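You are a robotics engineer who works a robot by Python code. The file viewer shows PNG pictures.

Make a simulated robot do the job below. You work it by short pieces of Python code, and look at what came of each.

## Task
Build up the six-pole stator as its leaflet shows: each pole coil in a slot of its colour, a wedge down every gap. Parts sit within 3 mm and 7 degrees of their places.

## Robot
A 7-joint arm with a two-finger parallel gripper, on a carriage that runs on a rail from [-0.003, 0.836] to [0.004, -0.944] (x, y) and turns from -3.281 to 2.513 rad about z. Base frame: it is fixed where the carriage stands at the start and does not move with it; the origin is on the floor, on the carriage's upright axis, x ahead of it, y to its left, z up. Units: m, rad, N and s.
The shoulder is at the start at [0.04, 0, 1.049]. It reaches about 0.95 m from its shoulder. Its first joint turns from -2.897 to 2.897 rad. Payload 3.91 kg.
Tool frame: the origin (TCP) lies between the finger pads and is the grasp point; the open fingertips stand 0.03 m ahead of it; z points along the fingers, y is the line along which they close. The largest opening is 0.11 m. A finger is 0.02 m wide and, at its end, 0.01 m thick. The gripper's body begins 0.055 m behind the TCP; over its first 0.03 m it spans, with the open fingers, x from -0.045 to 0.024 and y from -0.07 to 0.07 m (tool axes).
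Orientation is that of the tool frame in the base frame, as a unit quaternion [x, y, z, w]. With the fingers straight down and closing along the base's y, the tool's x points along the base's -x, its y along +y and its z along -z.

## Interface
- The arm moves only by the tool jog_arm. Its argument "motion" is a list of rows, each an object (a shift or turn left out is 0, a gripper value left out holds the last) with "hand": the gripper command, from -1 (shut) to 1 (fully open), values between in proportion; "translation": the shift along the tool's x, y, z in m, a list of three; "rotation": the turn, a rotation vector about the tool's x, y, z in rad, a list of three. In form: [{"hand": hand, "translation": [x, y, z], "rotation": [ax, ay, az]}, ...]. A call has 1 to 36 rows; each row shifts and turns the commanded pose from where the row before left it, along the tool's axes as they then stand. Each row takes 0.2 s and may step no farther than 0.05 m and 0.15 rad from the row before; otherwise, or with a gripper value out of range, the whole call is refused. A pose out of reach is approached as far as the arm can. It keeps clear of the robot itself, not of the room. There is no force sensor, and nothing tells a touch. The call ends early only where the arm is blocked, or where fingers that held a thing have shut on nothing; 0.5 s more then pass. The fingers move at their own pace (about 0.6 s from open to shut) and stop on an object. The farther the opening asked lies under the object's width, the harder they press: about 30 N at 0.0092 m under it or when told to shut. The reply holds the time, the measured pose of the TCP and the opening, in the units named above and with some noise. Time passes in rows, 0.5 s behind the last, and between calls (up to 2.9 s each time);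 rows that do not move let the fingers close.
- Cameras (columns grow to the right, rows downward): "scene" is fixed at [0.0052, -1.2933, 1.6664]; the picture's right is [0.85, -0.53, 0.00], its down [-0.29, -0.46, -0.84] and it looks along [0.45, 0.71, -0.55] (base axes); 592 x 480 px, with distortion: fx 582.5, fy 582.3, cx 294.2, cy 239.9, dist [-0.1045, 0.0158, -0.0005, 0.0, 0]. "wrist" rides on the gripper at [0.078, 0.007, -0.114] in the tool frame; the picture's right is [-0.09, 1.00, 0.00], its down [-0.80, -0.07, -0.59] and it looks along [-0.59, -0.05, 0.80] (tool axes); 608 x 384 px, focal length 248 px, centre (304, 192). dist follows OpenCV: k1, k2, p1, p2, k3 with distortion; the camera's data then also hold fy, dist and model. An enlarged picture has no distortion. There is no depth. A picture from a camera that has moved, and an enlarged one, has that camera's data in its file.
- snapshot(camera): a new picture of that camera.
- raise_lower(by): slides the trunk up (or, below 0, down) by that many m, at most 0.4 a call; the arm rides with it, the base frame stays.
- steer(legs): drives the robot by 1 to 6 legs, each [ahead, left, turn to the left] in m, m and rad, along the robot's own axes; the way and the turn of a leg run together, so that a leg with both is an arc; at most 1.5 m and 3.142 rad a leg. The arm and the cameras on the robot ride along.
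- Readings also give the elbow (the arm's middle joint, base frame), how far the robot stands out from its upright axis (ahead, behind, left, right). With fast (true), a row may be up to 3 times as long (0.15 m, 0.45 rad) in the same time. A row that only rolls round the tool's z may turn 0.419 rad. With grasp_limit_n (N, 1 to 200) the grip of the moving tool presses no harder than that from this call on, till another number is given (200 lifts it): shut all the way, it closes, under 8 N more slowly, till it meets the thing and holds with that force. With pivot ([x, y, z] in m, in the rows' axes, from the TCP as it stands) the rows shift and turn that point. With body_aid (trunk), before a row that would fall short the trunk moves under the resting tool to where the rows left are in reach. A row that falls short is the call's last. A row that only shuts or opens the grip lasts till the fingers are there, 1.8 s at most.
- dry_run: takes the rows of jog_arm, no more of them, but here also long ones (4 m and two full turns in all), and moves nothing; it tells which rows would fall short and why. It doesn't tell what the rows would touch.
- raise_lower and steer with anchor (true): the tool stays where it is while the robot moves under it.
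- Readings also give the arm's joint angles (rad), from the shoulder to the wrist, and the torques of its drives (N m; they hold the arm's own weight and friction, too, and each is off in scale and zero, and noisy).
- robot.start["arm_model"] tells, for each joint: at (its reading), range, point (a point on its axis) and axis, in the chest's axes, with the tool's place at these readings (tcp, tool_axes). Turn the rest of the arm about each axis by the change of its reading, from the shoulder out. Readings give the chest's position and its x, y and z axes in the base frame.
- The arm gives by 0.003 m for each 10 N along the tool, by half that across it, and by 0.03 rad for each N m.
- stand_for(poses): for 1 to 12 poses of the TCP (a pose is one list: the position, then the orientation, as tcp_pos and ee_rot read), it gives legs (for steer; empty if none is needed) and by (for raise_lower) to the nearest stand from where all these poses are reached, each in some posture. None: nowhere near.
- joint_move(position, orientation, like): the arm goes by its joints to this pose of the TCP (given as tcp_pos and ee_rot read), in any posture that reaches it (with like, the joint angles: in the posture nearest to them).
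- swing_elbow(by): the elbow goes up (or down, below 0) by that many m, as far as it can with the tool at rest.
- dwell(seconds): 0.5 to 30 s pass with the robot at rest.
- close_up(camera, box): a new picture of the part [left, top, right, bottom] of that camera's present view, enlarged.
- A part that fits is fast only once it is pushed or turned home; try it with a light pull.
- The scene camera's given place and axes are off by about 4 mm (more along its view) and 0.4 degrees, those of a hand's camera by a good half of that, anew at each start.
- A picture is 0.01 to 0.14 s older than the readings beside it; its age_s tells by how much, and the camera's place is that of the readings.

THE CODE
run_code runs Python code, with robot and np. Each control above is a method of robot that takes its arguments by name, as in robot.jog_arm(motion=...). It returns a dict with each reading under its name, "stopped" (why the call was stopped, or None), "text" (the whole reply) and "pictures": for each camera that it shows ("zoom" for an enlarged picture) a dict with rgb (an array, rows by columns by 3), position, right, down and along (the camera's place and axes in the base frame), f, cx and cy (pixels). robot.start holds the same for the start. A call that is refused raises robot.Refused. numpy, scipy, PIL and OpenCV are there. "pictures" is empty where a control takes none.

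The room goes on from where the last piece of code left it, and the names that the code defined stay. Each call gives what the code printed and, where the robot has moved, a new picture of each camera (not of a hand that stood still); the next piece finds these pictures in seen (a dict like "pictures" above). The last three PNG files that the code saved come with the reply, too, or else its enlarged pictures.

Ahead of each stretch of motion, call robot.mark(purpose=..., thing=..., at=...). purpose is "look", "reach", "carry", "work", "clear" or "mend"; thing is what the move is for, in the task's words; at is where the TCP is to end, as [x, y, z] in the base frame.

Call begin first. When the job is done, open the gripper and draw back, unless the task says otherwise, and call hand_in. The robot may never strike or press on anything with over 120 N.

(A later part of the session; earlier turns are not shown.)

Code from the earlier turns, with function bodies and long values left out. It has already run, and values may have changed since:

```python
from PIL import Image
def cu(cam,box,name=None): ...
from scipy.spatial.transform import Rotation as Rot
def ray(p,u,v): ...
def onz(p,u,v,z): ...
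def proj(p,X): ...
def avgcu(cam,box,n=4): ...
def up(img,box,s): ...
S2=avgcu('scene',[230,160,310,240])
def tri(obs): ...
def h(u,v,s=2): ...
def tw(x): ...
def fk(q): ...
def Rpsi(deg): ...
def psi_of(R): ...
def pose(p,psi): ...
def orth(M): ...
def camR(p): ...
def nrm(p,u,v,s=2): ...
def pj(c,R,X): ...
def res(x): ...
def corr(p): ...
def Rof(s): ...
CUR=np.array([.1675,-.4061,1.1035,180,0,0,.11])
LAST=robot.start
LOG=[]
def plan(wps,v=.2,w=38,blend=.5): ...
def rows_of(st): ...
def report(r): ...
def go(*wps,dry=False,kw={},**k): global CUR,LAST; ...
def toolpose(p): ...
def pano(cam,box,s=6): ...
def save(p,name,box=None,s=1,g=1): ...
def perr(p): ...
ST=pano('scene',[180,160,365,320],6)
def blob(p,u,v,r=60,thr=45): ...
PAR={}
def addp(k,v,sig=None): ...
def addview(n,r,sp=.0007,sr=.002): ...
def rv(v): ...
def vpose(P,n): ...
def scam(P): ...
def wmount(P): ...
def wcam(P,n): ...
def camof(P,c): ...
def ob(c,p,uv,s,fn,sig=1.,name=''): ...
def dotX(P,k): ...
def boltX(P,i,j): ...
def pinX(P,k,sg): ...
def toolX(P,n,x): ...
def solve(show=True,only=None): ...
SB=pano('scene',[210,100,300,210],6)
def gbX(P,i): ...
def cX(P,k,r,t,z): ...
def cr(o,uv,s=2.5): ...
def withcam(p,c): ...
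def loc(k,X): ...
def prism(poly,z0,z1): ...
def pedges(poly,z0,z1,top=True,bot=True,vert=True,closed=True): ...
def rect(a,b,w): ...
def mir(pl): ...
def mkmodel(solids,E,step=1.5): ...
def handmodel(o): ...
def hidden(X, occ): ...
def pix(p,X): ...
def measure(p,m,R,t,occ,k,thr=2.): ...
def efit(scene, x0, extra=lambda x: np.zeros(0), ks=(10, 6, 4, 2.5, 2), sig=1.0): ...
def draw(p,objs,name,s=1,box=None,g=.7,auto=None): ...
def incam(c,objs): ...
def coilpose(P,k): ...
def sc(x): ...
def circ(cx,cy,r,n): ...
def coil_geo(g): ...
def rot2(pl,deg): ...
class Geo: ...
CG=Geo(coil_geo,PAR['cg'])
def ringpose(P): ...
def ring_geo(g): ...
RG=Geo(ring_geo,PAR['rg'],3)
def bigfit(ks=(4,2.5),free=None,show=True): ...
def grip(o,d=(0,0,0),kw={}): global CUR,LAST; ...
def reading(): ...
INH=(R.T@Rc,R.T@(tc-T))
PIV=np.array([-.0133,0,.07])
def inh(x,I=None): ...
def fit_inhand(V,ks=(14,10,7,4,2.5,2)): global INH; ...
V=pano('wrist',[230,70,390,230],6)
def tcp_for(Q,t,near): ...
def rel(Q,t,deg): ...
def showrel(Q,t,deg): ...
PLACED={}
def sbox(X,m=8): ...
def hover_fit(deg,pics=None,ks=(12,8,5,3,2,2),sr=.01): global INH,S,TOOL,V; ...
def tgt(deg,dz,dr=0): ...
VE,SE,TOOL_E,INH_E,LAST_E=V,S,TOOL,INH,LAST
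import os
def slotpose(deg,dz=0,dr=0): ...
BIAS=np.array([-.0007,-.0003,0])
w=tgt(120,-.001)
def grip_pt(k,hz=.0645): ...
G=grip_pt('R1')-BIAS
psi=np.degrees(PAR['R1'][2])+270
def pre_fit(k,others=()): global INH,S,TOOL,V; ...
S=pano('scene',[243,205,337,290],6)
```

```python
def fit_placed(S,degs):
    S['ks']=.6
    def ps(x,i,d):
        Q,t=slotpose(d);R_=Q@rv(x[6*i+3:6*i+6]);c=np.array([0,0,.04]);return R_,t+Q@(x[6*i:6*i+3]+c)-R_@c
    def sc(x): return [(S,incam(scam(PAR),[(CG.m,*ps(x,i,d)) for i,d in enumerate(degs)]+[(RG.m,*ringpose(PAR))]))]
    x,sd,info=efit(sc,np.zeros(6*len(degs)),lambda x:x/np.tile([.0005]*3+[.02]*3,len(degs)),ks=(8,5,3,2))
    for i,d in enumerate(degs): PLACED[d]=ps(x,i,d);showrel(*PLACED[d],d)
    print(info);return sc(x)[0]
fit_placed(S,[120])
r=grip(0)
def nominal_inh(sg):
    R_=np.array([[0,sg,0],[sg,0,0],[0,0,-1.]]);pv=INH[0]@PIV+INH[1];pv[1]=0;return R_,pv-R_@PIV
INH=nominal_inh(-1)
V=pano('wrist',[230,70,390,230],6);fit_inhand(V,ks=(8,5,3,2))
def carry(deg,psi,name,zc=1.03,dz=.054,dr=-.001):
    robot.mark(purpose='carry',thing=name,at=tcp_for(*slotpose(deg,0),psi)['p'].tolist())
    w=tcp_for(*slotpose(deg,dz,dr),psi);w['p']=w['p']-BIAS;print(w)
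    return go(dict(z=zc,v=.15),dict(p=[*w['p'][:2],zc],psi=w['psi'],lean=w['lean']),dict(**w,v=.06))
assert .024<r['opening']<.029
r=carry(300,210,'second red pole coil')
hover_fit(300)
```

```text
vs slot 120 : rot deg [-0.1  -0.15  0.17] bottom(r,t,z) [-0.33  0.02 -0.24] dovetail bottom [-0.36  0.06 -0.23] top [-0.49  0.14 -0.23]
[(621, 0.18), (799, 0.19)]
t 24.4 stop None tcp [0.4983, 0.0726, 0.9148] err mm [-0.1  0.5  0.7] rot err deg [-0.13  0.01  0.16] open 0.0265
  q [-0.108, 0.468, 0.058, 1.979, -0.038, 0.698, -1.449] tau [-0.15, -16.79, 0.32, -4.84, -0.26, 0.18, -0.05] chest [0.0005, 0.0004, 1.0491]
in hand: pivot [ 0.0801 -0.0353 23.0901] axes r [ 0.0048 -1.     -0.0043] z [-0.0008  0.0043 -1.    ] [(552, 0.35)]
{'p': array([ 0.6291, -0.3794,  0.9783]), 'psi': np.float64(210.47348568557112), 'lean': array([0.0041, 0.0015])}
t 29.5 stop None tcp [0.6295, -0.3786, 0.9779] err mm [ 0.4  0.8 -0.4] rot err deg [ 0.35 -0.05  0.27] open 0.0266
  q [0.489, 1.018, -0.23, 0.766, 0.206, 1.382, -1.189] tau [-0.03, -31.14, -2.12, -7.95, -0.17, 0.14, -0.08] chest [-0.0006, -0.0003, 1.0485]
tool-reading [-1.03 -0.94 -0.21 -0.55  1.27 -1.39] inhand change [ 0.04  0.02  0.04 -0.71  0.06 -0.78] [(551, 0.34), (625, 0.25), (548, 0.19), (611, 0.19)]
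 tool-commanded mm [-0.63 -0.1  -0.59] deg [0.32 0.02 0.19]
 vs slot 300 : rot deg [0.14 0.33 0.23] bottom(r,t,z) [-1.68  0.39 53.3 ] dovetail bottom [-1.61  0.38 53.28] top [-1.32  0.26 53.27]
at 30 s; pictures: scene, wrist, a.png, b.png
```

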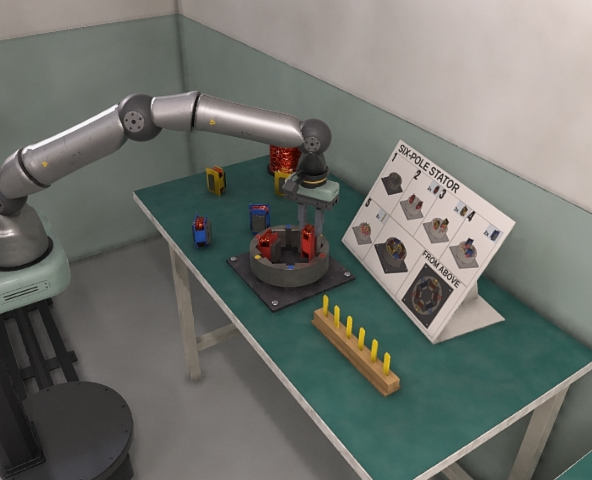

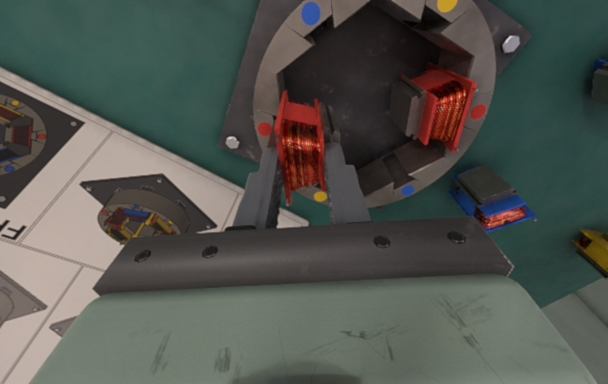

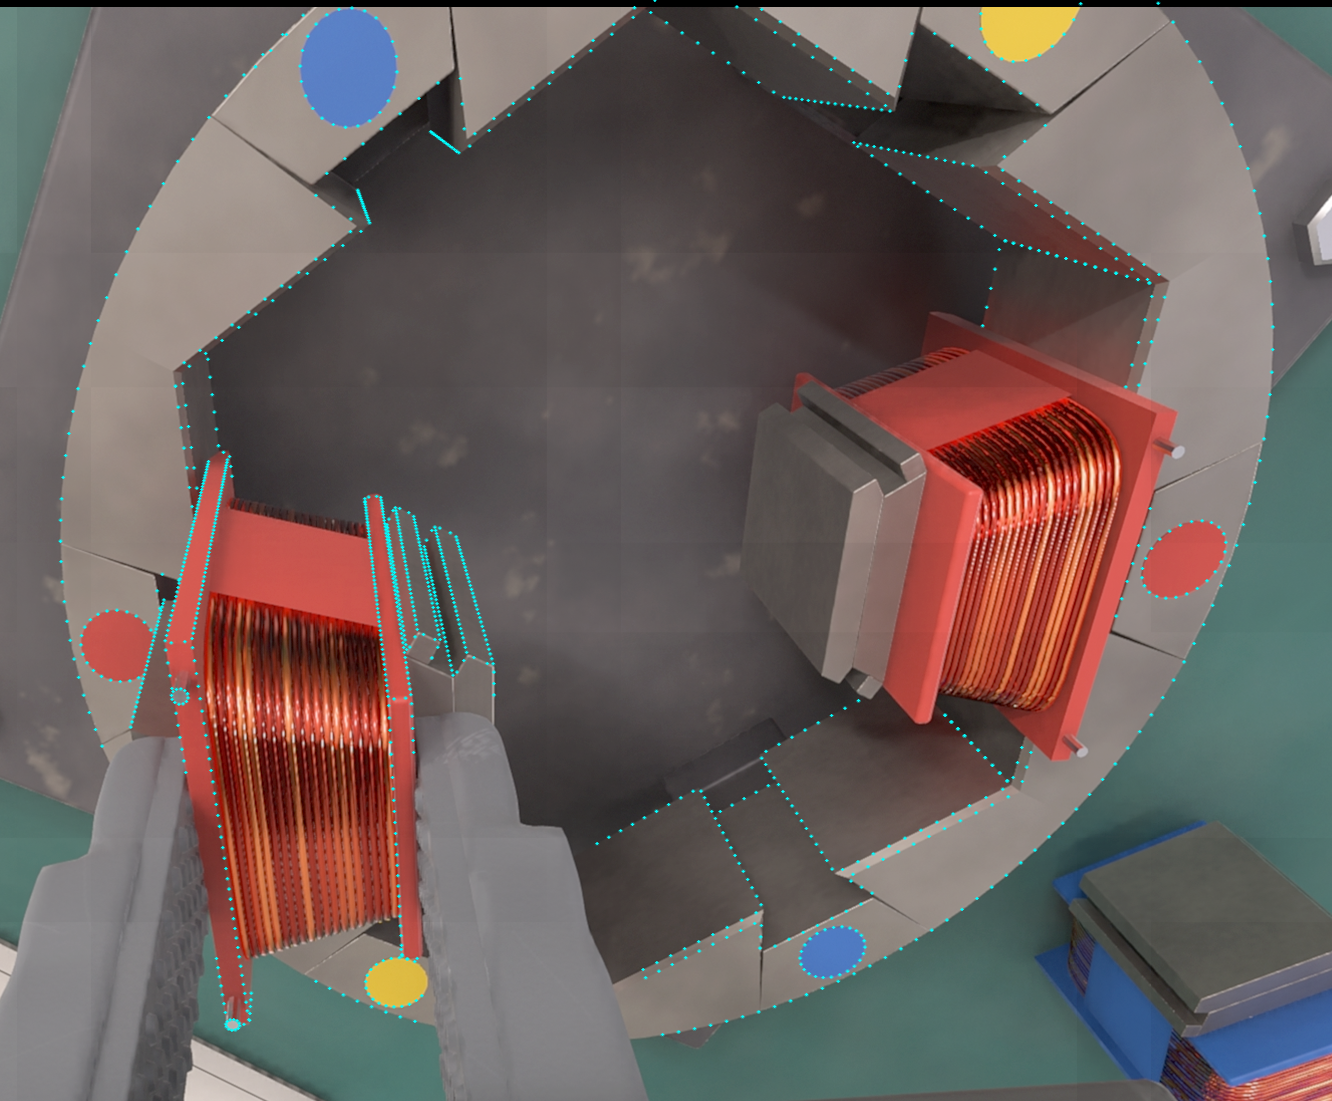

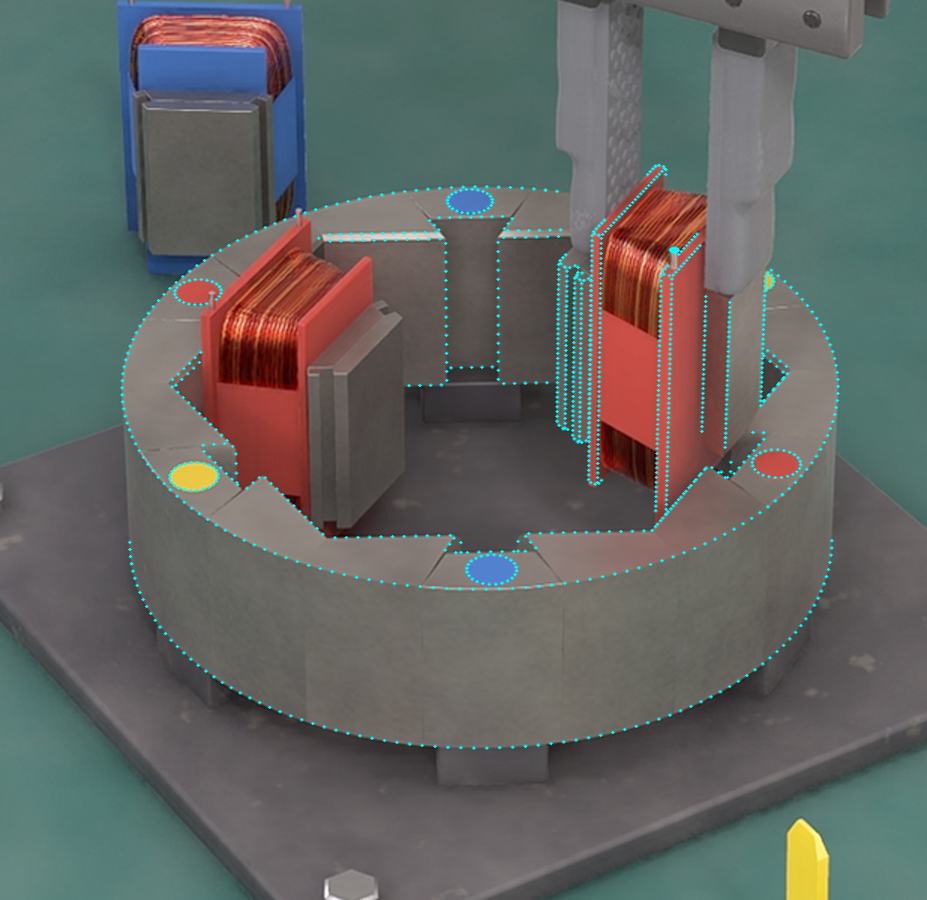

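```python
def state_of(T,R,near):
    z=R[:,2];ax=np.cross([0,0,-1.],z);n=np.linalg.norm(ax);ln=ax/max(n,1e-12)*np.arcsin(n)
    ps=psi_of(rv(-ln)@R);ps+=360*round((near-ps)/360);return dict(p=T,psi=ps,lean=ln[:2])
def insert(deg,gr=.8,press=.003):
    eT=(TOOL[0]-CUR[:3])*[1,1,0];eR=Rot.from_matrix(TOOL[1]@Rof(CUR).T).as_rotvec()
    def tg(dz):
        Q,t=slotpose(deg,dz);R=Q@INH[0].T;return state_of(t-R@INH[1]-eT,rv(-eR*gr)@R,CUR[3])
    r=go(dict(**tg(.0525),v=.012),dict(**tg(.046),v=.025),dict(**tg(.027),v=.045),blend=.3)
    if r['tcp_pos'][2]-CUR[2]<.003 and not r['stopped']:
        r=go(dict(**tg(.004),v=.05),dict(**tg(-press),v=.025),blend=.3)
    return r
r=insert(300)
hover_fit(300)
```

```text
t 30.9 stop None tcp [0.6291, -0.3799, 0.9517] err mm [-0.5  0.6  0.4] rot err deg [ 0.09 -0.15  0.1 ] open 0.0266
  q [0.485, 1.031, -0.229, 0.815, 0.204, 1.311, -1.187] tau [0.2, -30.2, -1.94, -8.1, -0.27, 0.2, -0.07] chest [-0.0006, -0.0002, 1.0486]
t 32.2 stop None tcp [0.6297, -0.3802, 0.9244] err mm [0.1 0.3 3.1] rot err deg [ 0.17 -0.01  0.1 ] open 0.0266
  q [0.485, 1.058, -0.223, 0.84, 0.204, 1.264, -1.189] tau [0.77, -27.49, -1.64, -6.34, -0.14, 0.02, -0.09] chest [-0.0009, -0.0, 1.0487]
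tool-reading [-0.99 -0.19 -0.35 -0.77 -0.52 -0.97] inhand change [ 0.03 -0.01 -0.04  0.18 -0.03  0.46] [(537, 0.43), (478, 0.28), (246, 0.25), (585, 0.15)]
 tool-commanded mm [-0.86  0.11  2.73] deg [ 0.12 -0.04  0.05]
 vs slot 300 : rot deg [-0.01 -0.16 -0.13] bottom(r,t,z) [-0.03 -0.18 -0.19] dovetail bottom [-0.06 -0.18 -0.17] top [-0.2  -0.17 -0.18]
at 32 s; pictures: scene, wrist, a.png, b.png
```

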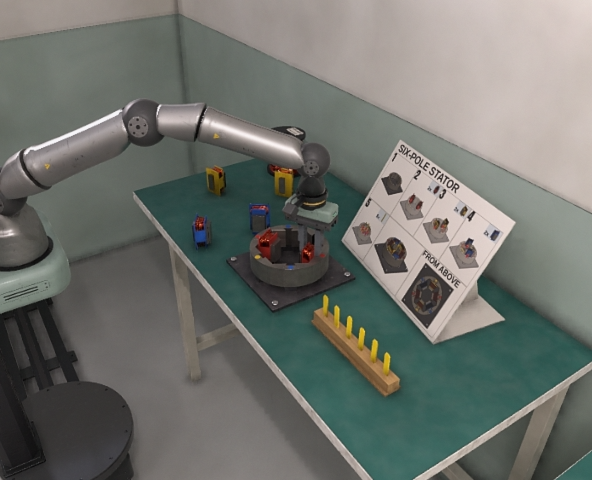

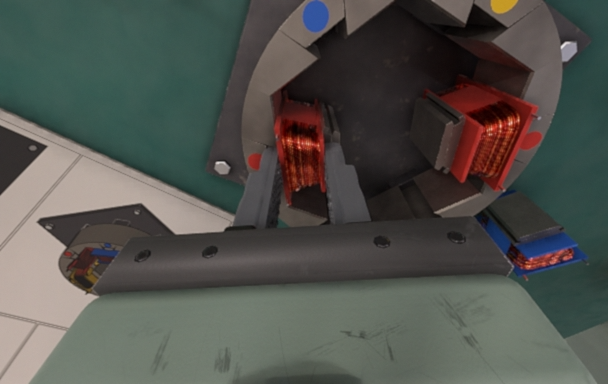

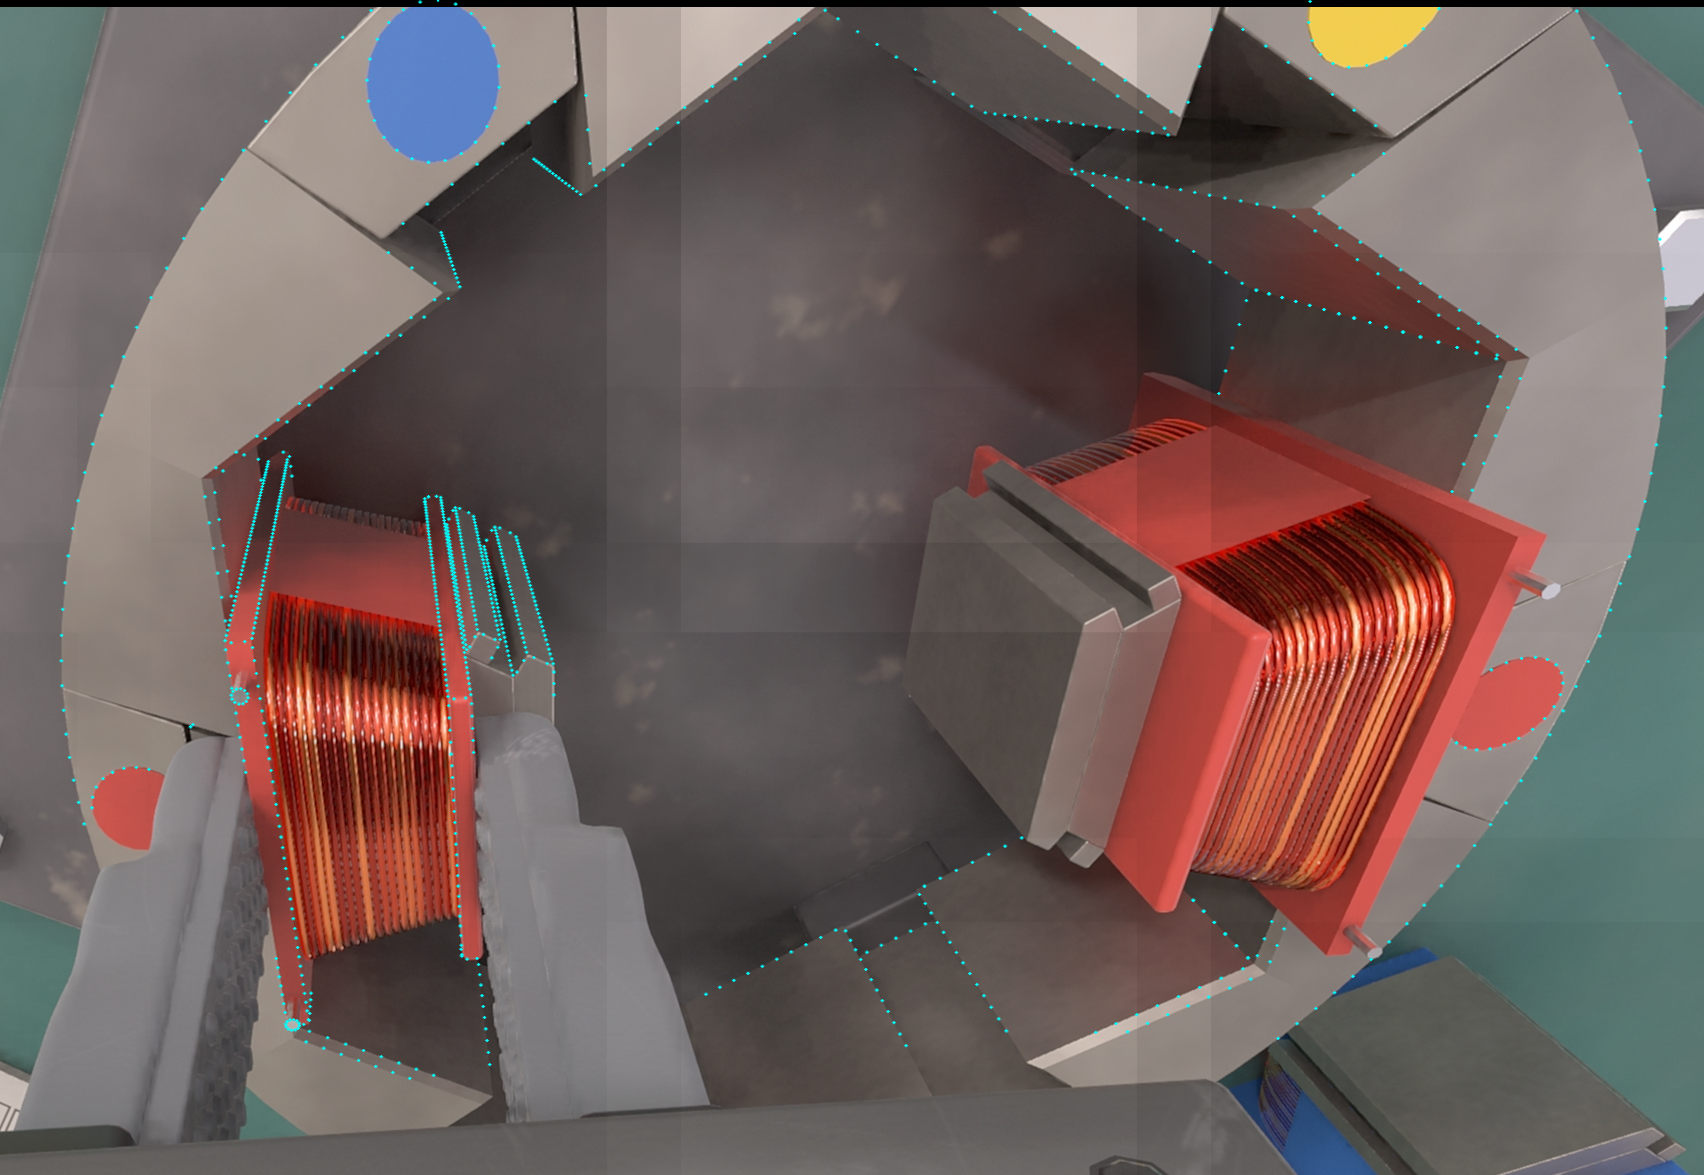

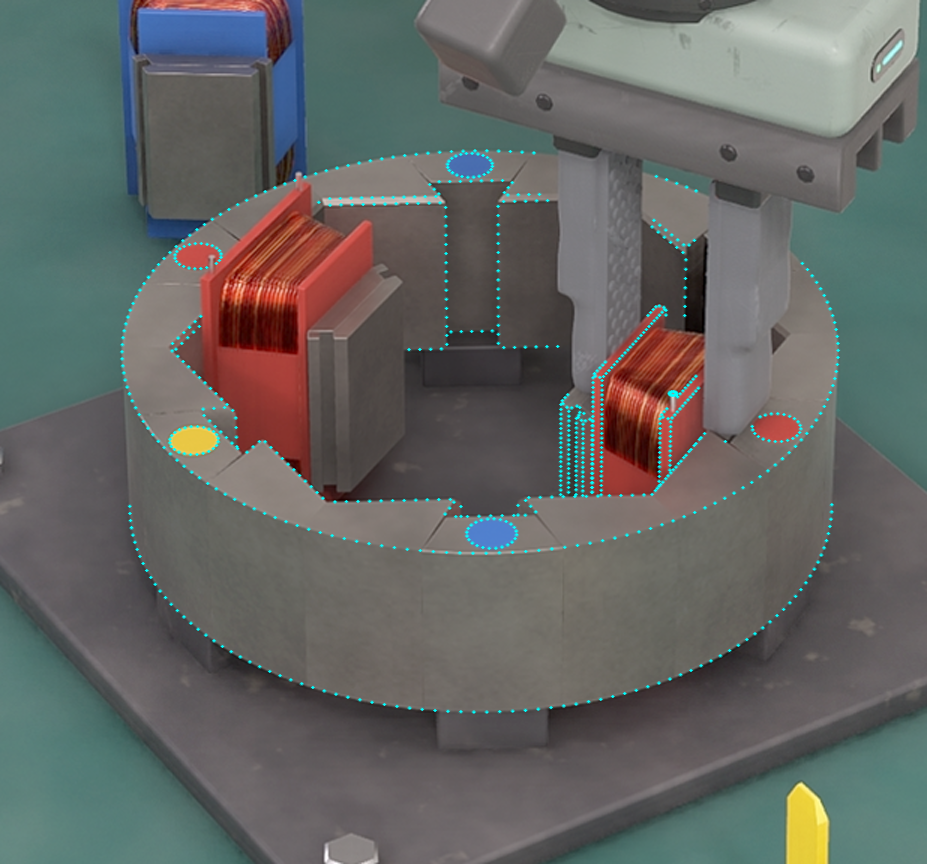

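```python
PLACED[300]=(TOOL[1]@INH[0],TOOL[0]+TOOL[1]@INH[1])
print('leaflet corner',onz(withcam(ST,'S'),*h(1455,735,1.5),.821),'spool',onz(withcam(SB,'S'),*h(910,400),.94),onz(withcam(S2,'S'),*h(787,115),.825))
def run(st,kw={}):
    global CUR,LAST
    st=np.array(st);r=robot.jog_arm(motion=rows_of(st),**kw);CUR=st[-1].copy();LAST=r;LOG.append((CUR.copy(),{k:v for k,v in r.items() if k!='pictures'}));report(r);return r
def release(name,o=.042):
    up=max(0,TOOL[0][2]-CUR[2]);robot.mark(purpose='clear',thing=name,at=(CUR[:3]+[0,0,up]).tolist())
    a=CUR.copy();a[2]+=up;b=a.copy();b[6]=o;return run([a,b])
r=release('second red pole coil')
G=grip_pt('Y1')-BIAS;psi=np.degrees(PAR['Y1'][2])+90;print(G,psi)
robot.mark(purpose='reach',thing='yellow pole coil',at=G.tolist())
r=go(dict(z=.975,v=.12),dict(p=[G[0],G[1],.965],psi=psi,lean=[0,0]),dict(p=G,v=.07))
pre_fit('Y1')
S=pano('scene',[243,205,337,290],6);s_=fit_placed(S,[120,300])
```

```text
leaflet corner [ 0.7832 -0.2966  0.821 ] spool [0.8844 0.1478 0.94  ] [0.8747 0.1316 0.825 ]
t 32.9 stop None tcp [0.6297, -0.3804, 0.9243] err mm [0.1 0.1 0.3] rot err deg [ 0.17 -0.01  0.1 ] open 0.0424
  q [0.485, 1.059, -0.223, 0.836, 0.206, 1.267, -1.189] tau [-0.45, -27.42, -2.25, -6.04, -0.26, 0.02, -0.08] chest [-0.0009, -0.0001, 1.0486]
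[0.626  0.1223 0.9141] 284.5170734485421
t 37.4 stop None tcp [0.6263, 0.1206, 0.9149] err mm [ 0.3 -1.7  0.8] rot err deg [-0.14 -0.18 -0.14] open 0.0424
  q [-0.162, 0.745, 0.068, 1.459, -0.061, 0.937, -1.573] tau [0.14, -22.79, 0.67, -5.58, -0.24, -0.01, -0.08] chest [-0.0009, -0.0001, 1.0486]
 tool-commanded mm [-0.78 -0.31  1.16] [(590, 0.27)] coil pivot in tool [-0.06 -0.05 24.42] r axis [ 0.0029  1.     -0.0013]
 vs slot 120 : rot deg [-0.12 -0.16  0.17] bottom(r,t,z) [-0.32  0.01 -0.24] dovetail bottom [-0.35  0.05 -0.23] top [-0.49  0.15 -0.23]
 vs slot 300 : rot deg [ 0.14 -0.07 -0.07] bottom(r,t,z) [ 0.07 -0.05 -0.22] dovetail bottom [ 0.05 -0.08 -0.21] top [-0.01 -0.21 -0.21]
[(621, 0.19), (391, 0.23), (757, 0.19)]
at 37 s; pictures: scene, wrist, a.png
```

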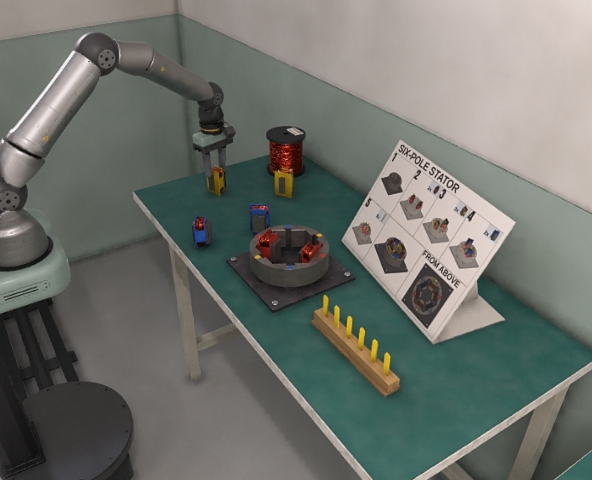

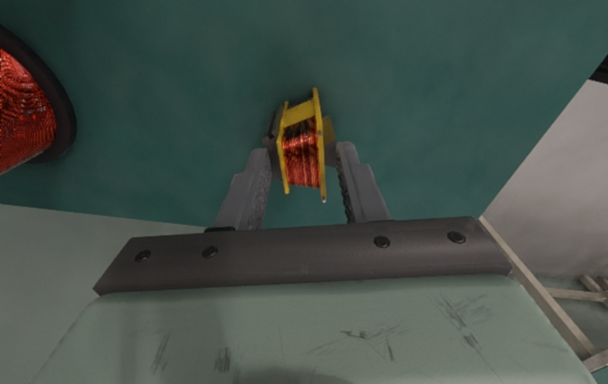

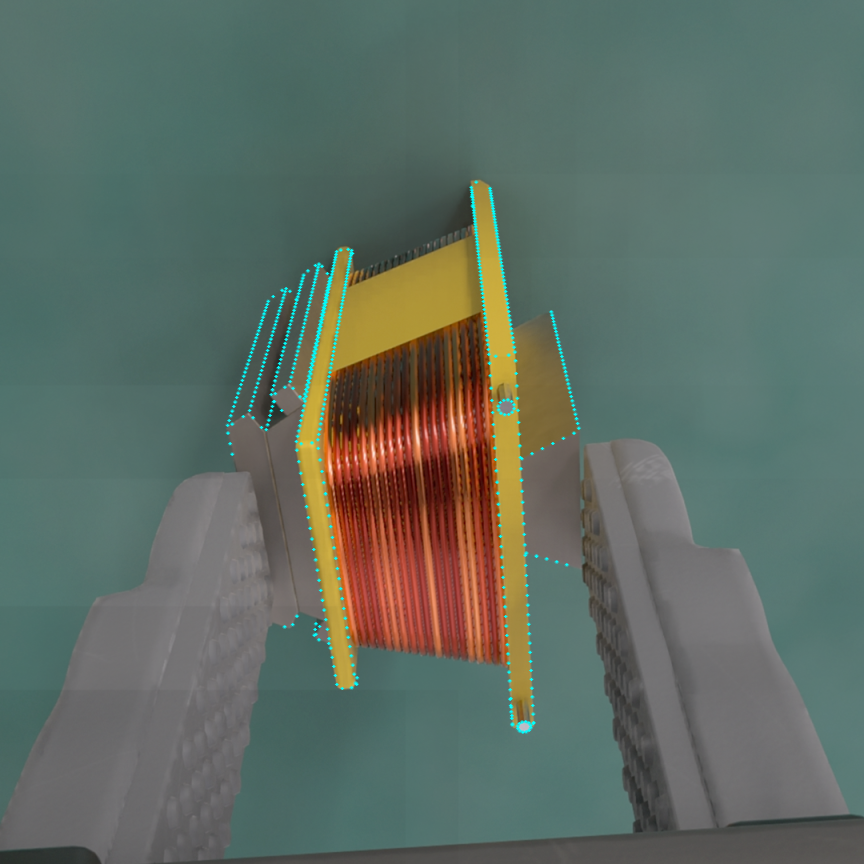

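```python
def shrink():
    a=Image.open('a.png');b=Image.open('b.png');Hh=700
    a=a.resize((int(a.width*Hh/a.height),Hh),Image.LANCZOS);b=b.resize((int(b.width*Hh/b.height),Hh),Image.LANCZOS)
    c=Image.new('RGB',(a.width+b.width,Hh));c.paste(a,(0,0));c.paste(b,(a.width,0));os.remove('b.png');c.save('a.png')
r=grip(0)
INH=nominal_inh(1)
V=pano('wrist',[230,70,390,230],6);fit_inhand(V,ks=(8,5,3,2))
def carry(deg,psi,name,zc=1.03,dz=.054,dr=-.0007,dry=False):
    if not dry: robot.mark(purpose='carry',thing=name,at=tcp_for(*slotpose(deg,0),psi)['p'].tolist())
    w=tcp_for(*slotpose(deg,dz,dr),psi);w['p']=w['p']-BIAS;print(w);dp=w['psi']-CUR[3]
    return go(dict(d=[0,0,.03],v=.12),dict(z=zc,v=.15,psi=CUR[3]+np.clip(dp*.12,-22,22)),dict(p=[*w['p'][:2],zc],psi=w['psi'],lean=w['lean']),dict(**w,v=.06),w=41,dry=dry)
assert .024<r['opening']<.029
carry(0,90,'',dry=True)
r=carry(0,90,'yellow pole coil')
hover_fit(0);shrink()
```

```text
t 38.3 stop None tcp [0.6265, 0.1206, 0.9149] err mm [ 0.5 -1.7  0.8] rot err deg [-0.14 -0.18 -0.14] open 0.0262
  q [-0.162, 0.745, 0.068, 1.459, -0.061, 0.937, -1.573] tau [0.32, -22.51, 0.53, -5.69, -0.19, 0.21, -0.13] chest [-0.0008, -0.0001, 1.0486]
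in hand: pivot [-0.1374  0.0732 23.862 ] axes r [ 0.0022  1.     -0.    ] z [ 0.0027 -0.     -1.    ] [(525, 0.28)]
{'p': array([ 0.6566, -0.3315,  0.9791]), 'psi': np.float64(90.06961893683017), 'lean': array([0.0027, 0.    ])}
32 every row is in reach
{'p': array([ 0.6566, -0.3315,  0.9791]), 'psi': np.float64(90.06961893683017), 'lean': array([0.0027, 0.    ])}
t 45.2 stop None tcp [0.6573, -0.33, 0.9787] err mm [ 0.7  1.5 -0.4] rot err deg [-0.07  0.08  0.25] open 0.0263
  q [0.274, 1.063, -0.613, 0.777, 0.534, 1.417, 0.871] tau [0.01, -31.01, -5.53, -7.32, -0.18, 0.12, -0.14] chest [0.0012, -0.0, 1.0493]
tool-reading [-0.6  -0.81 -0.46  0.42 -0.43 -0.37] inhand change [-0.02 -0.02  0.02  0.39 -0.67  0.2 ] [(527, 0.35), (647, 0.24), (516, 0.29), (624, 0.18)]
 tool-commanded mm [ 0.07  0.72 -0.81] deg [-0.05  0.05  0.23]
 vs slot 0 : rot deg [-0.09  0.08  0.22] bottom(r,t,z) [-0.06  0.93 53.16] dovetail bottom [-0.04  0.96 53.15] top [ 0.03  1.04 53.15]
at 45 s; pictures: scene, wrist, a.png
```

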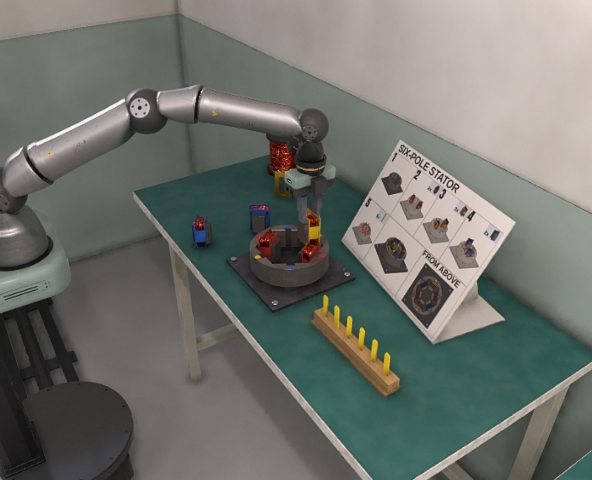

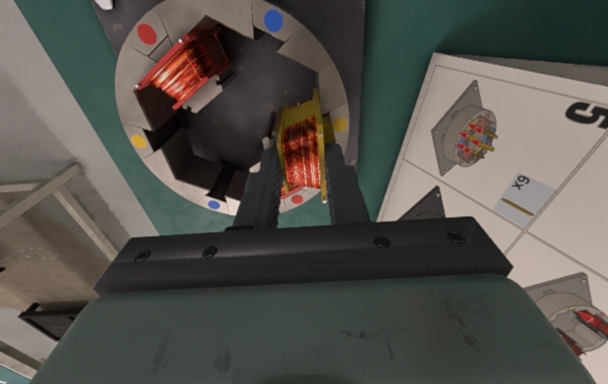

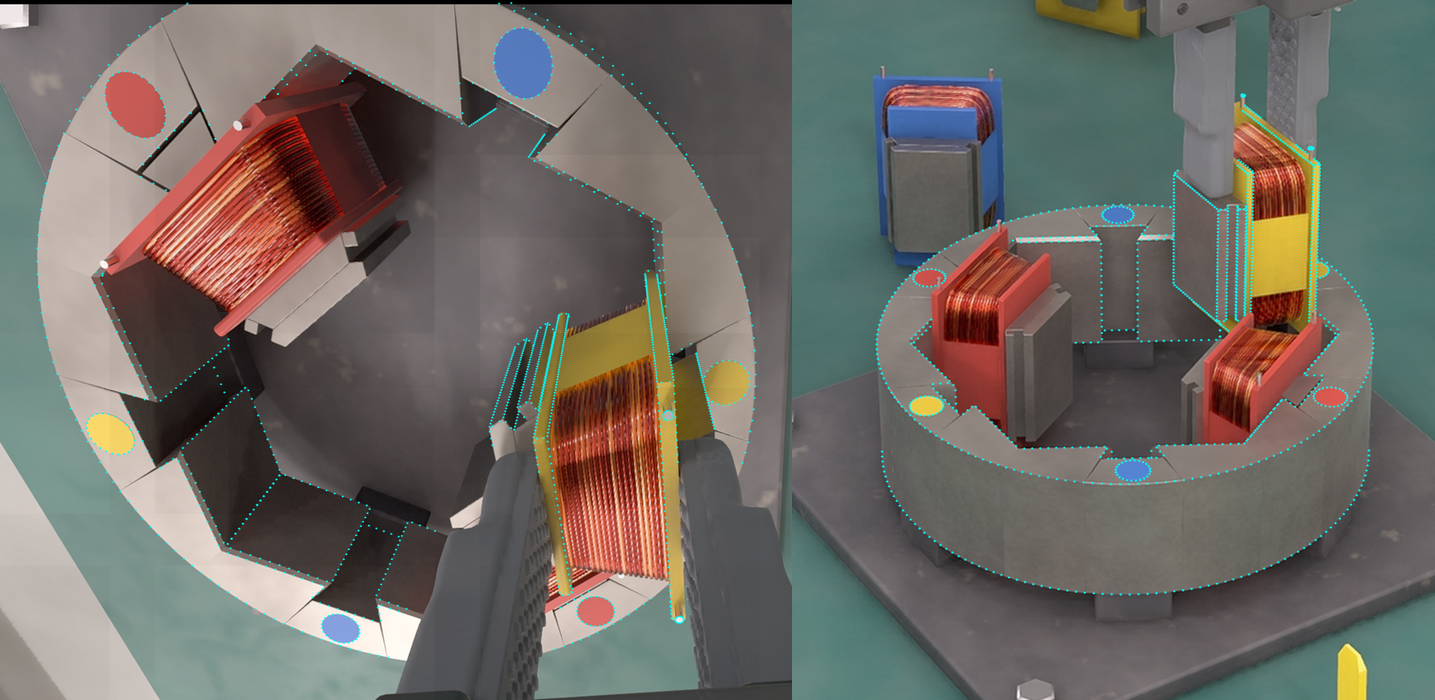

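```python
HIST=[]
def keep(n): HIST.append(dict(n=n,V={k:v for k,v in V.items() if k!='F'},S={k:v for k,v in S.items() if k!='F'},TOOL=TOOL,INH=INH,CUR=CUR.copy(),LAST=LAST,PLACED=dict(PLACED)))
keep('Y1h')
LF=pano('wrist',[415,70,545,230],6)
r=insert(0)
hover_fit(0);shrink();save(LF,'c.png',s=1.3)
```

```text
t 46.9 stop None tcp [0.6563, -0.3316, 0.9507] err mm [-0.3  1.  -1.4] rot err deg [ 0.25 -0.1   0.11] open 0.0263
  q [0.272, 1.079, -0.6, 0.824, 0.543, 1.358, 0.86] tau [1.18, -30.57, -6.22, -6.62, -0.72, 0.24, -0.08] chest [0.0013, -0.0, 1.0493]
t 48.1 stop None tcp [0.6569, -0.3322, 0.9245] err mm [0.3 0.4 2.4] rot err deg [-0.15 -0.02 -0.06] open 0.0263
  q [0.267, 1.103, -0.592, 0.855, 0.546, 1.304, 0.855] tau [0.01, -25.72, -4.87, -4.97, -0.59, 0.34, -0.12] chest [0.001, 0.0001, 1.0495]
tool-reading [-0.75  0.34  0.28  1.63  0.01  0.06] inhand change [ 0.08  0.02 -0.08 -3.33  2.47 -0.62] [(501, 0.42), (517, 0.29), (184, 0.24), (619, 0.15)]
 tool-commanded mm [-0.42  0.69  2.71] deg [-0.06 -0.02 -0.05]
 vs slot 0 : rot deg [ 0.12 -0.25 -0.2 ] bottom(r,t,z) [-0.14  0.14 -0.15] dovetail bottom [-0.2   0.09 -0.13] top [-0.42 -0.01 -0.13]
at 48 s; pictures: scene, wrist, a.png, c.png
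```

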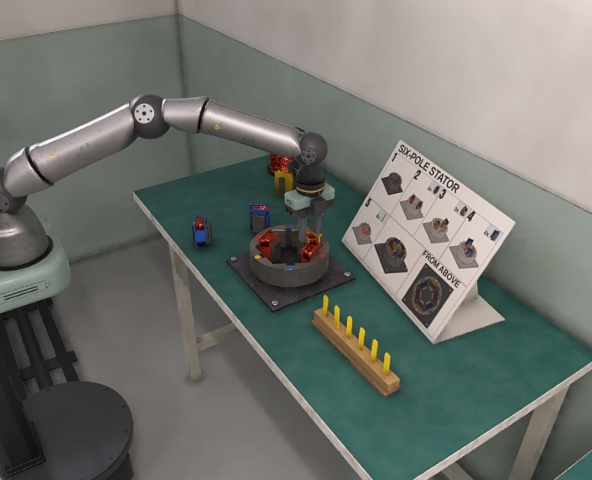

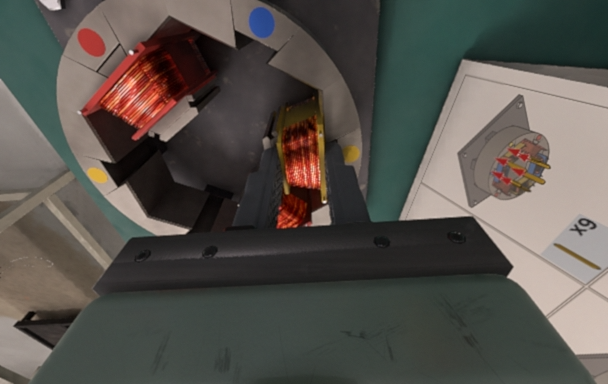

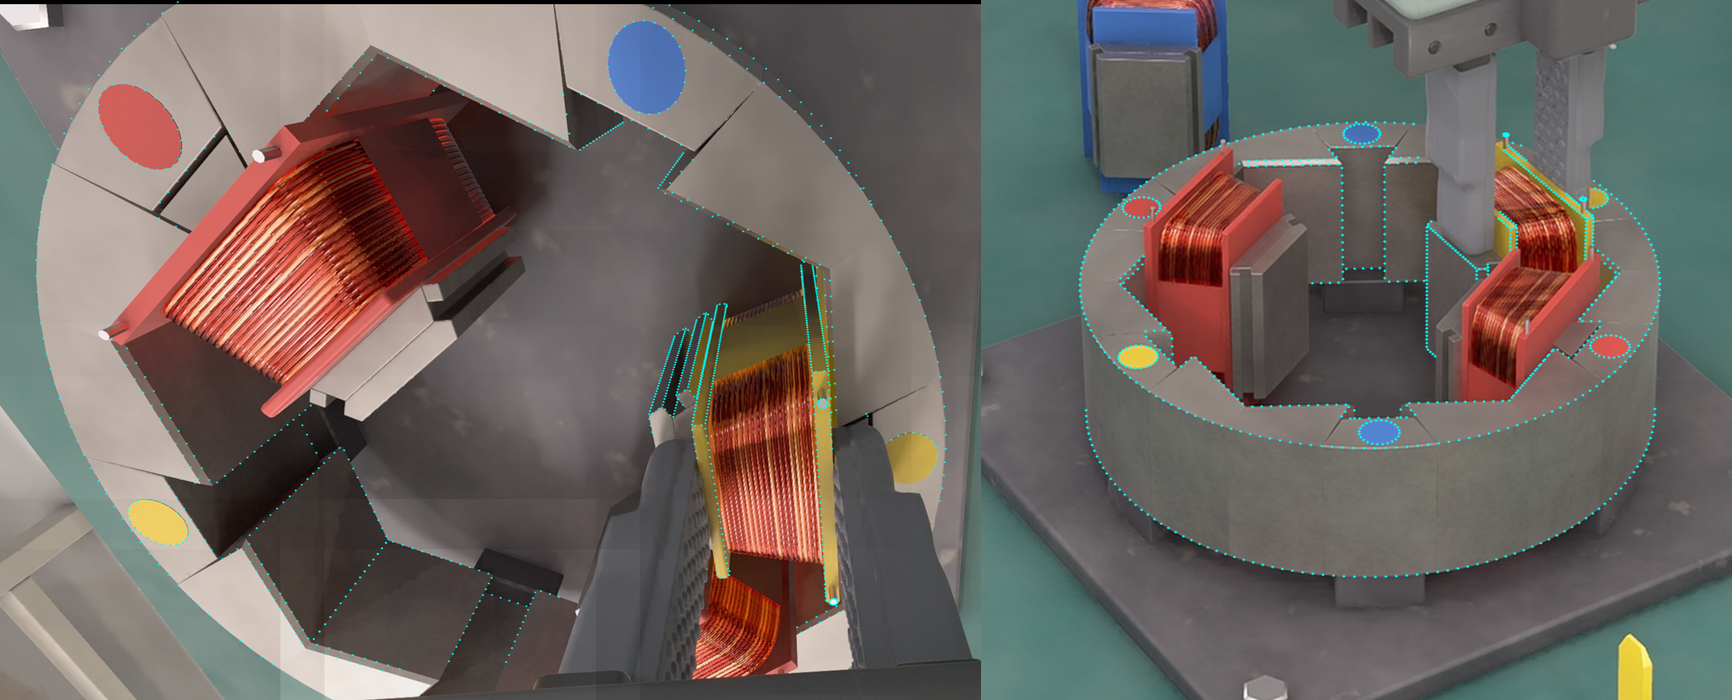

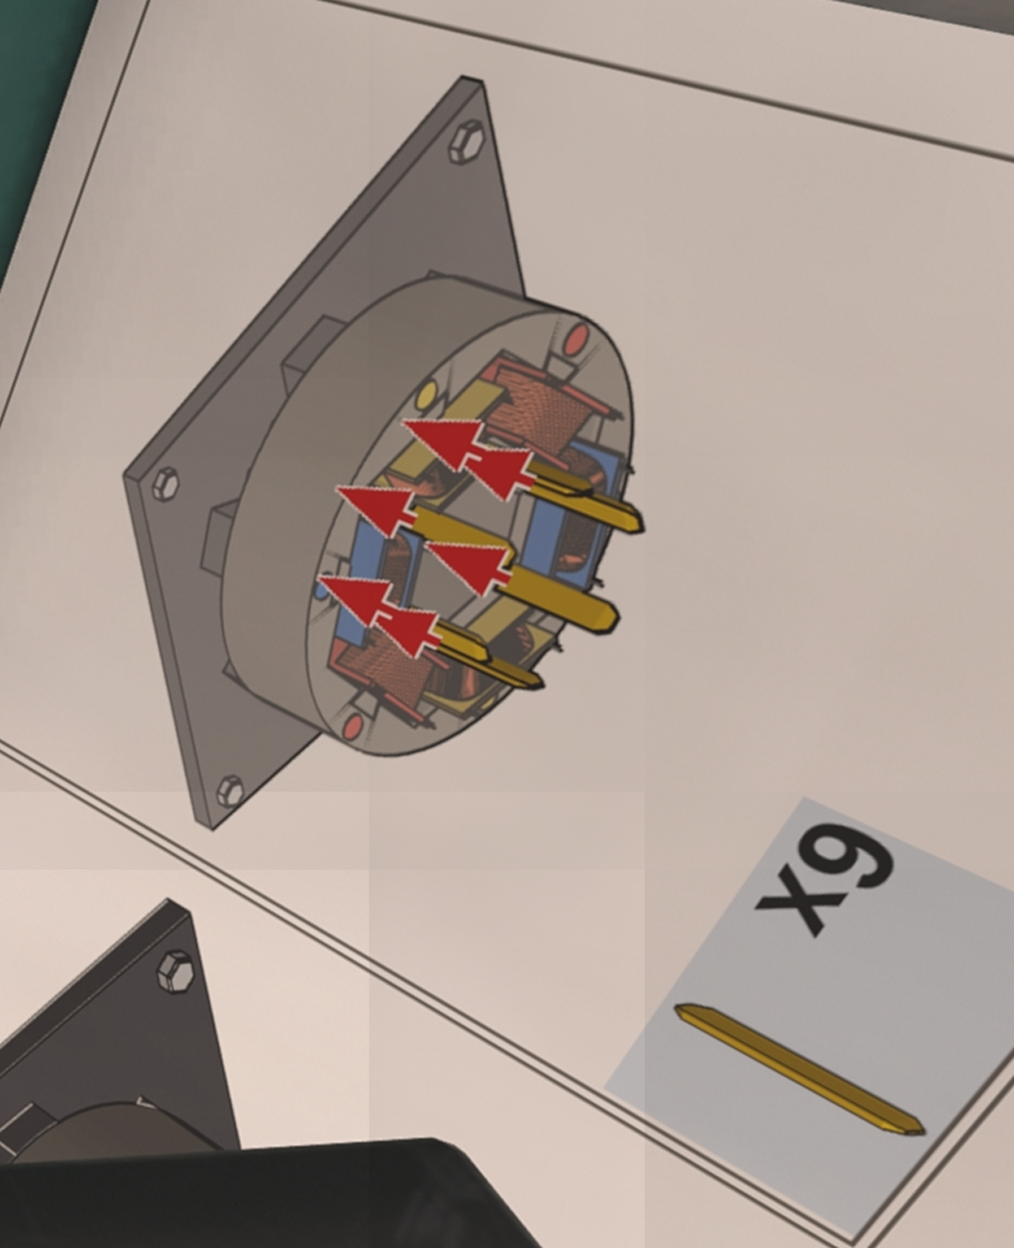

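```python
PLACED[0]=(TOOL[1]@INH[0],TOOL[0]+TOOL[1]@INH[1]);keep('Y1s')
def y2pose(th,up=0):
    th=np.radians(th);Q,t=coilpose(PAR,'Y2');ps=np.degrees(PAR['Y2'][2])-90
    R=rv(Q[:,0]*th)@Rpsi(ps);tip=t+Q@[-.0133,.0015,.0642+.010*np.sin(th)+up]
    return state_of(tip-R[:,2]*PAR['L'][0],R,120),tip-R[:,2]*(.205+PAR['L'][0])
for th in (12,16,20,24,28):
    w,wr=y2pose(th);print(th,w,wr,np.linalg.norm(wr-[.04,0,1.049]))
    w2=y2pose(th,.04)[0];go(dict(z=.975),w2,w,dry=True)
```

```text
12 {'p': array([0.7883, 0.0035, 0.9152]), 'psi': np.float64(121.47878046664619), 'lean': array([-0.1786, -0.1094])} [0.766  0.0399 1.1158] 0.7301990296720455
14 every row is in reach
16 {'p': array([0.7873, 0.0052, 0.9154]), 'psi': np.float64(121.47878046664619), 'lean': array([-0.2382, -0.1458])} [0.7578 0.0534 1.1125] 0.7225563792664313
14 every row is in reach
20 {'p': array([0.7863, 0.0068, 0.9155]), 'psi': np.float64(121.47878046664619), 'lean': array([-0.2977, -0.1823])} [0.7497 0.0666 1.1081] 0.7152427192658143
14 every row is in reach
24 {'p': array([0.7853, 0.0084, 0.9154]), 'psi': np.float64(121.47878046664619), 'lean': array([-0.3572, -0.2187])} [0.7418 0.0795 1.1026] 0.7083016466498044
14 every row is in reach
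28 {'p': array([0.7844, 0.0099, 0.9151]), 'psi': np.float64(121.47878046664619), 'lean': array([-0.4168, -0.2552])} [0.7341 0.092  1.0961] 0.7017760267273409
14 every row is in reach
at 48 s; pictures: scene, wrist
```

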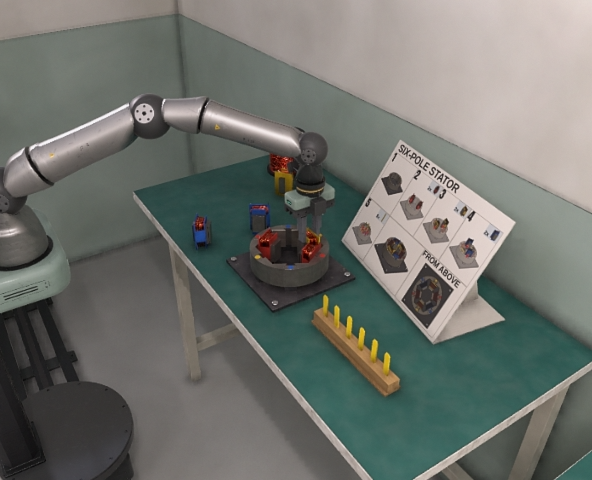

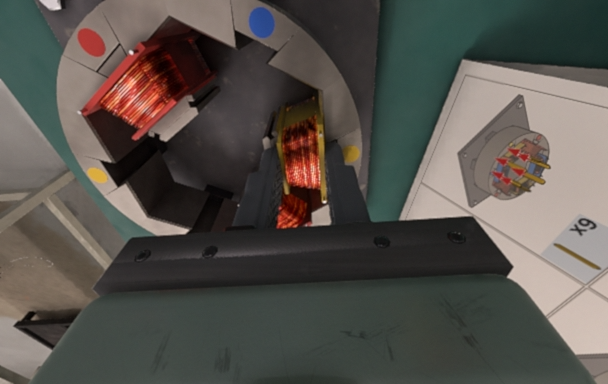

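```python
r=release('yellow pole coil')
BIAS=np.array([-.0004,.0005,0.0005])
w=y2pose(17)[0];w2=y2pose(17,.045)[0];w['p']=w['p']-BIAS;w2['p']=w2['p']-BIAS
robot.mark(purpose='reach',thing='second yellow pole coil',at=w['p'].tolist())
r=go(dict(z=.975,v=.12),w2,dict(**w,v=.055))
pre_fit('Y2')
S=pano('scene',[243,205,337,290],6);s_=fit_placed(S,[120,300,0])
```

```text
t 48.8 stop None tcp [0.6561, -0.3328, 0.9242] err mm [-0.5 -0.2 -0.6] rot err deg [-0.15 -0.02 -0.06] open 0.0427
  q [0.267, 1.103, -0.592, 0.855, 0.545, 1.304, 0.855] tau [-0.58, -25.89, -4.15, -5.71, 0.02, 0.07, -0.09] chest [0.0009, 0.0001, 1.0493]
t 52.6 stop None tcp [0.7861, 0.0059, 0.9143] err mm [-1.3  0.8 -0.7] rot err deg [-0.01  0.13 -0.07] open 0.0423
  q [-0.276, 1.199, -0.614, 0.705, 0.332, 1.18, 0.981] tau [-0.45, -24.49, -3.58, -5.11, -0.18, -0.1, -0.13] chest [-0.0004, 0.0003, 1.0495]
 tool-commanded mm [-2.08  0.9   0.45] [(621, 0.31)] coil pivot in tool [-0.62  1.3  25.88] r axis [-0.0004 -1.      0.003 ]
 vs slot 120 : rot deg [-0.12 -0.15  0.15] bottom(r,t,z) [-0.33  0.01 -0.23] dovetail bottom [-0.36  0.04 -0.22] top [-0.5   0.15 -0.22]
 vs slot 300 : rot deg [ 0.1  -0.05 -0.04] bottom(r,t,z) [ 0.03 -0.11 -0.23] dovetail bottom [ 0.02 -0.13 -0.23] top [-0.02 -0.22 -0.23]
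 vs slot 0 : rot deg [ 0.21 -0.19 -0.2 ] bottom(r,t,z) [-0.29  0.15 -0.24] dovetail bottom [-0.33  0.09 -0.22] top [-0.5  -0.09 -0.22]
[(622, 0.18), (391, 0.25), (264, 0.17), (664, 0.19)]
at 53 s; pictures: scene, wrist, a.png
```

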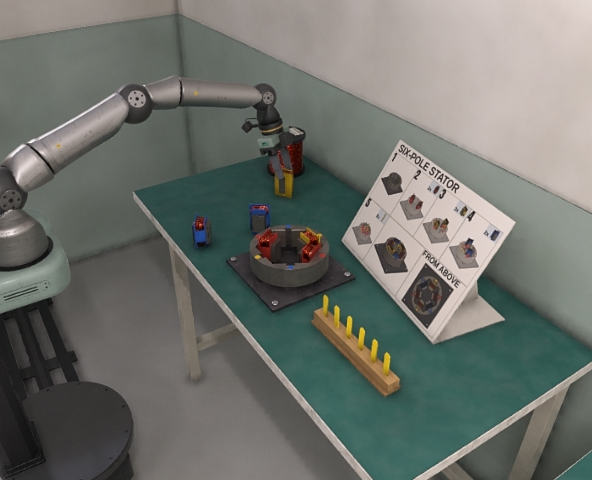

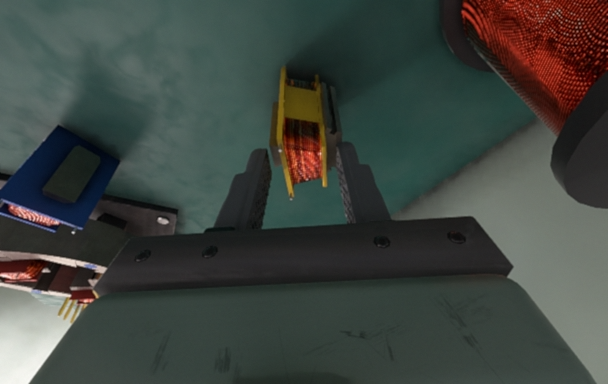

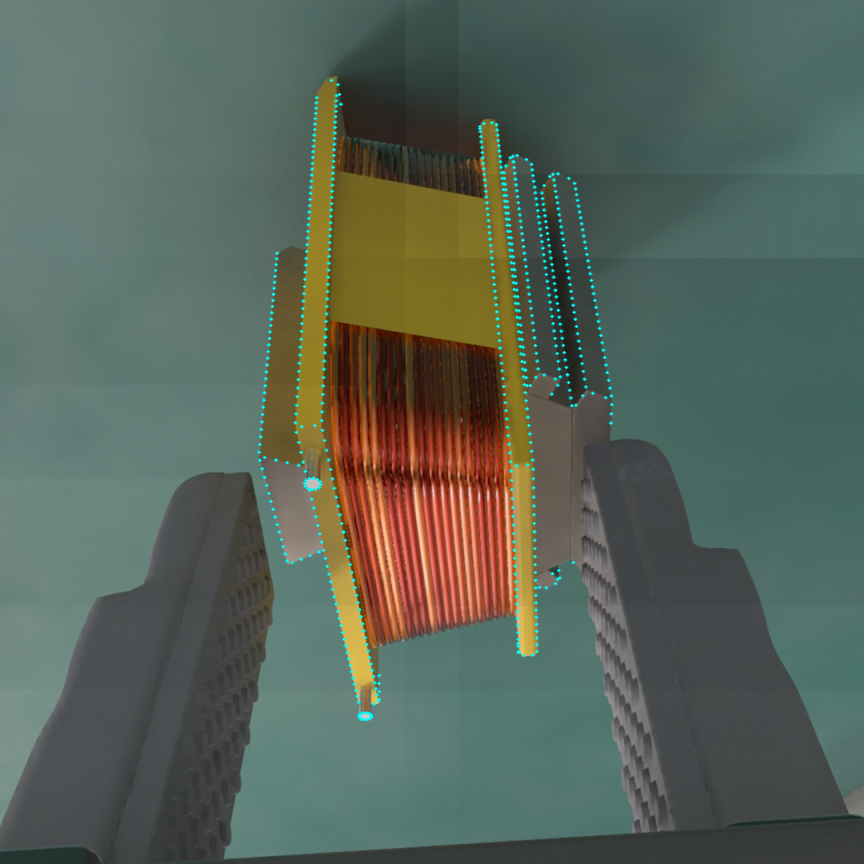

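```python
keep('Y2p')
r=grip(0,Rof(CUR)[:,1]*.001)
pv=INH[0]@PIV+INH[1];pv[1]=0;INH=(INH[0],pv-INH[0]@PIV)
V=pano('wrist',[230,50,390,230],6);fit_inhand(V,ks=(8,5,3,2))
assert .024<r['opening']<.029
BIAS=np.array([-.0004,.0005,0])
w=tcp_for(*slotpose(180,.054,-.0007),90);w['p']=w['p']-BIAS;print(w)
wps=[dict(d=[0,0,.03],v=.1),dict(d=[-.035,-.015,.085],v=.15),dict(p=[*w['p'][:2],1.03],psi=w['psi'],lean=w['lean']),dict(**w,v=.06)]
t=robot.dry_run(motion=rows_of(plan(wps)))['text'];print(t);assert 'every row' in t
robot.mark(purpose='carry',thing='second yellow pole coil',at=tcp_for(*slotpose(180,0),90)['p'].tolist())
r=go(*wps)
hover_fit(180,sr=.02);shrink()
```

```text
t 53.4 stop None tcp [0.7876, 0.0082, 0.9172] err mm [-0.7  2.6  2.2] rot err deg [-0.01  0.13 -0.07] open 0.0262
  q [-0.272, 1.204, -0.614, 0.688, 0.33, 1.189, 0.984] tau [1.09, -24.17, -3.95, -3.98, -0.31, -0.12, -0.12] chest [-0.0003, 0.0005, 1.0494]
in hand: pivot [-0.2907 -0.4962 26.3384] axes r [ 0.0116 -0.9996  0.0267] z [-0.291  -0.0289 -0.9563] [(572, 0.42)]
{'p': array([ 0.5468, -0.3248,  0.9803]), 'psi': np.float64(90.6344642942855), 'lean': array([-0.2956,  0.026 ])}
every row is in reach
t 58.1 stop None tcp [0.5474, -0.3231, 0.9793] err mm [ 0.6  1.7 -1. ] rot err deg [-0.06  0.13  0.08] open 0.0264
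  q [-0.051, 0.773, -0.824, 1.51, 0.347, 0.927, 0.796] tau [0.53, -23.28, -8.62, -7.07, -0.62, -0.43, -0.16] chest [-0.0001, 0.0004, 1.0491]
tool-reading [-0.99 -0.73  0.93  1.13 -0.06  0.41] inhand change [-0.02  0.5  -0.17 15.35  2.29 -4.72] [(570, 0.37), (321, 0.25), (601, 0.21), (611, 0.2)]
 tool-commanded mm [-0.36  1.   -0.05] deg [0.   0.13 0.11]
 vs slot 180 : rot deg [-0.13 -1.05  0.11] bottom(r,t,z) [ 0.08 -0.66 54.37] dovetail bottom [-0.16 -0.63 54.44] top [-1.08 -0.51 54.43]
at 58 s; pictures: scene, wrist, a.png
```

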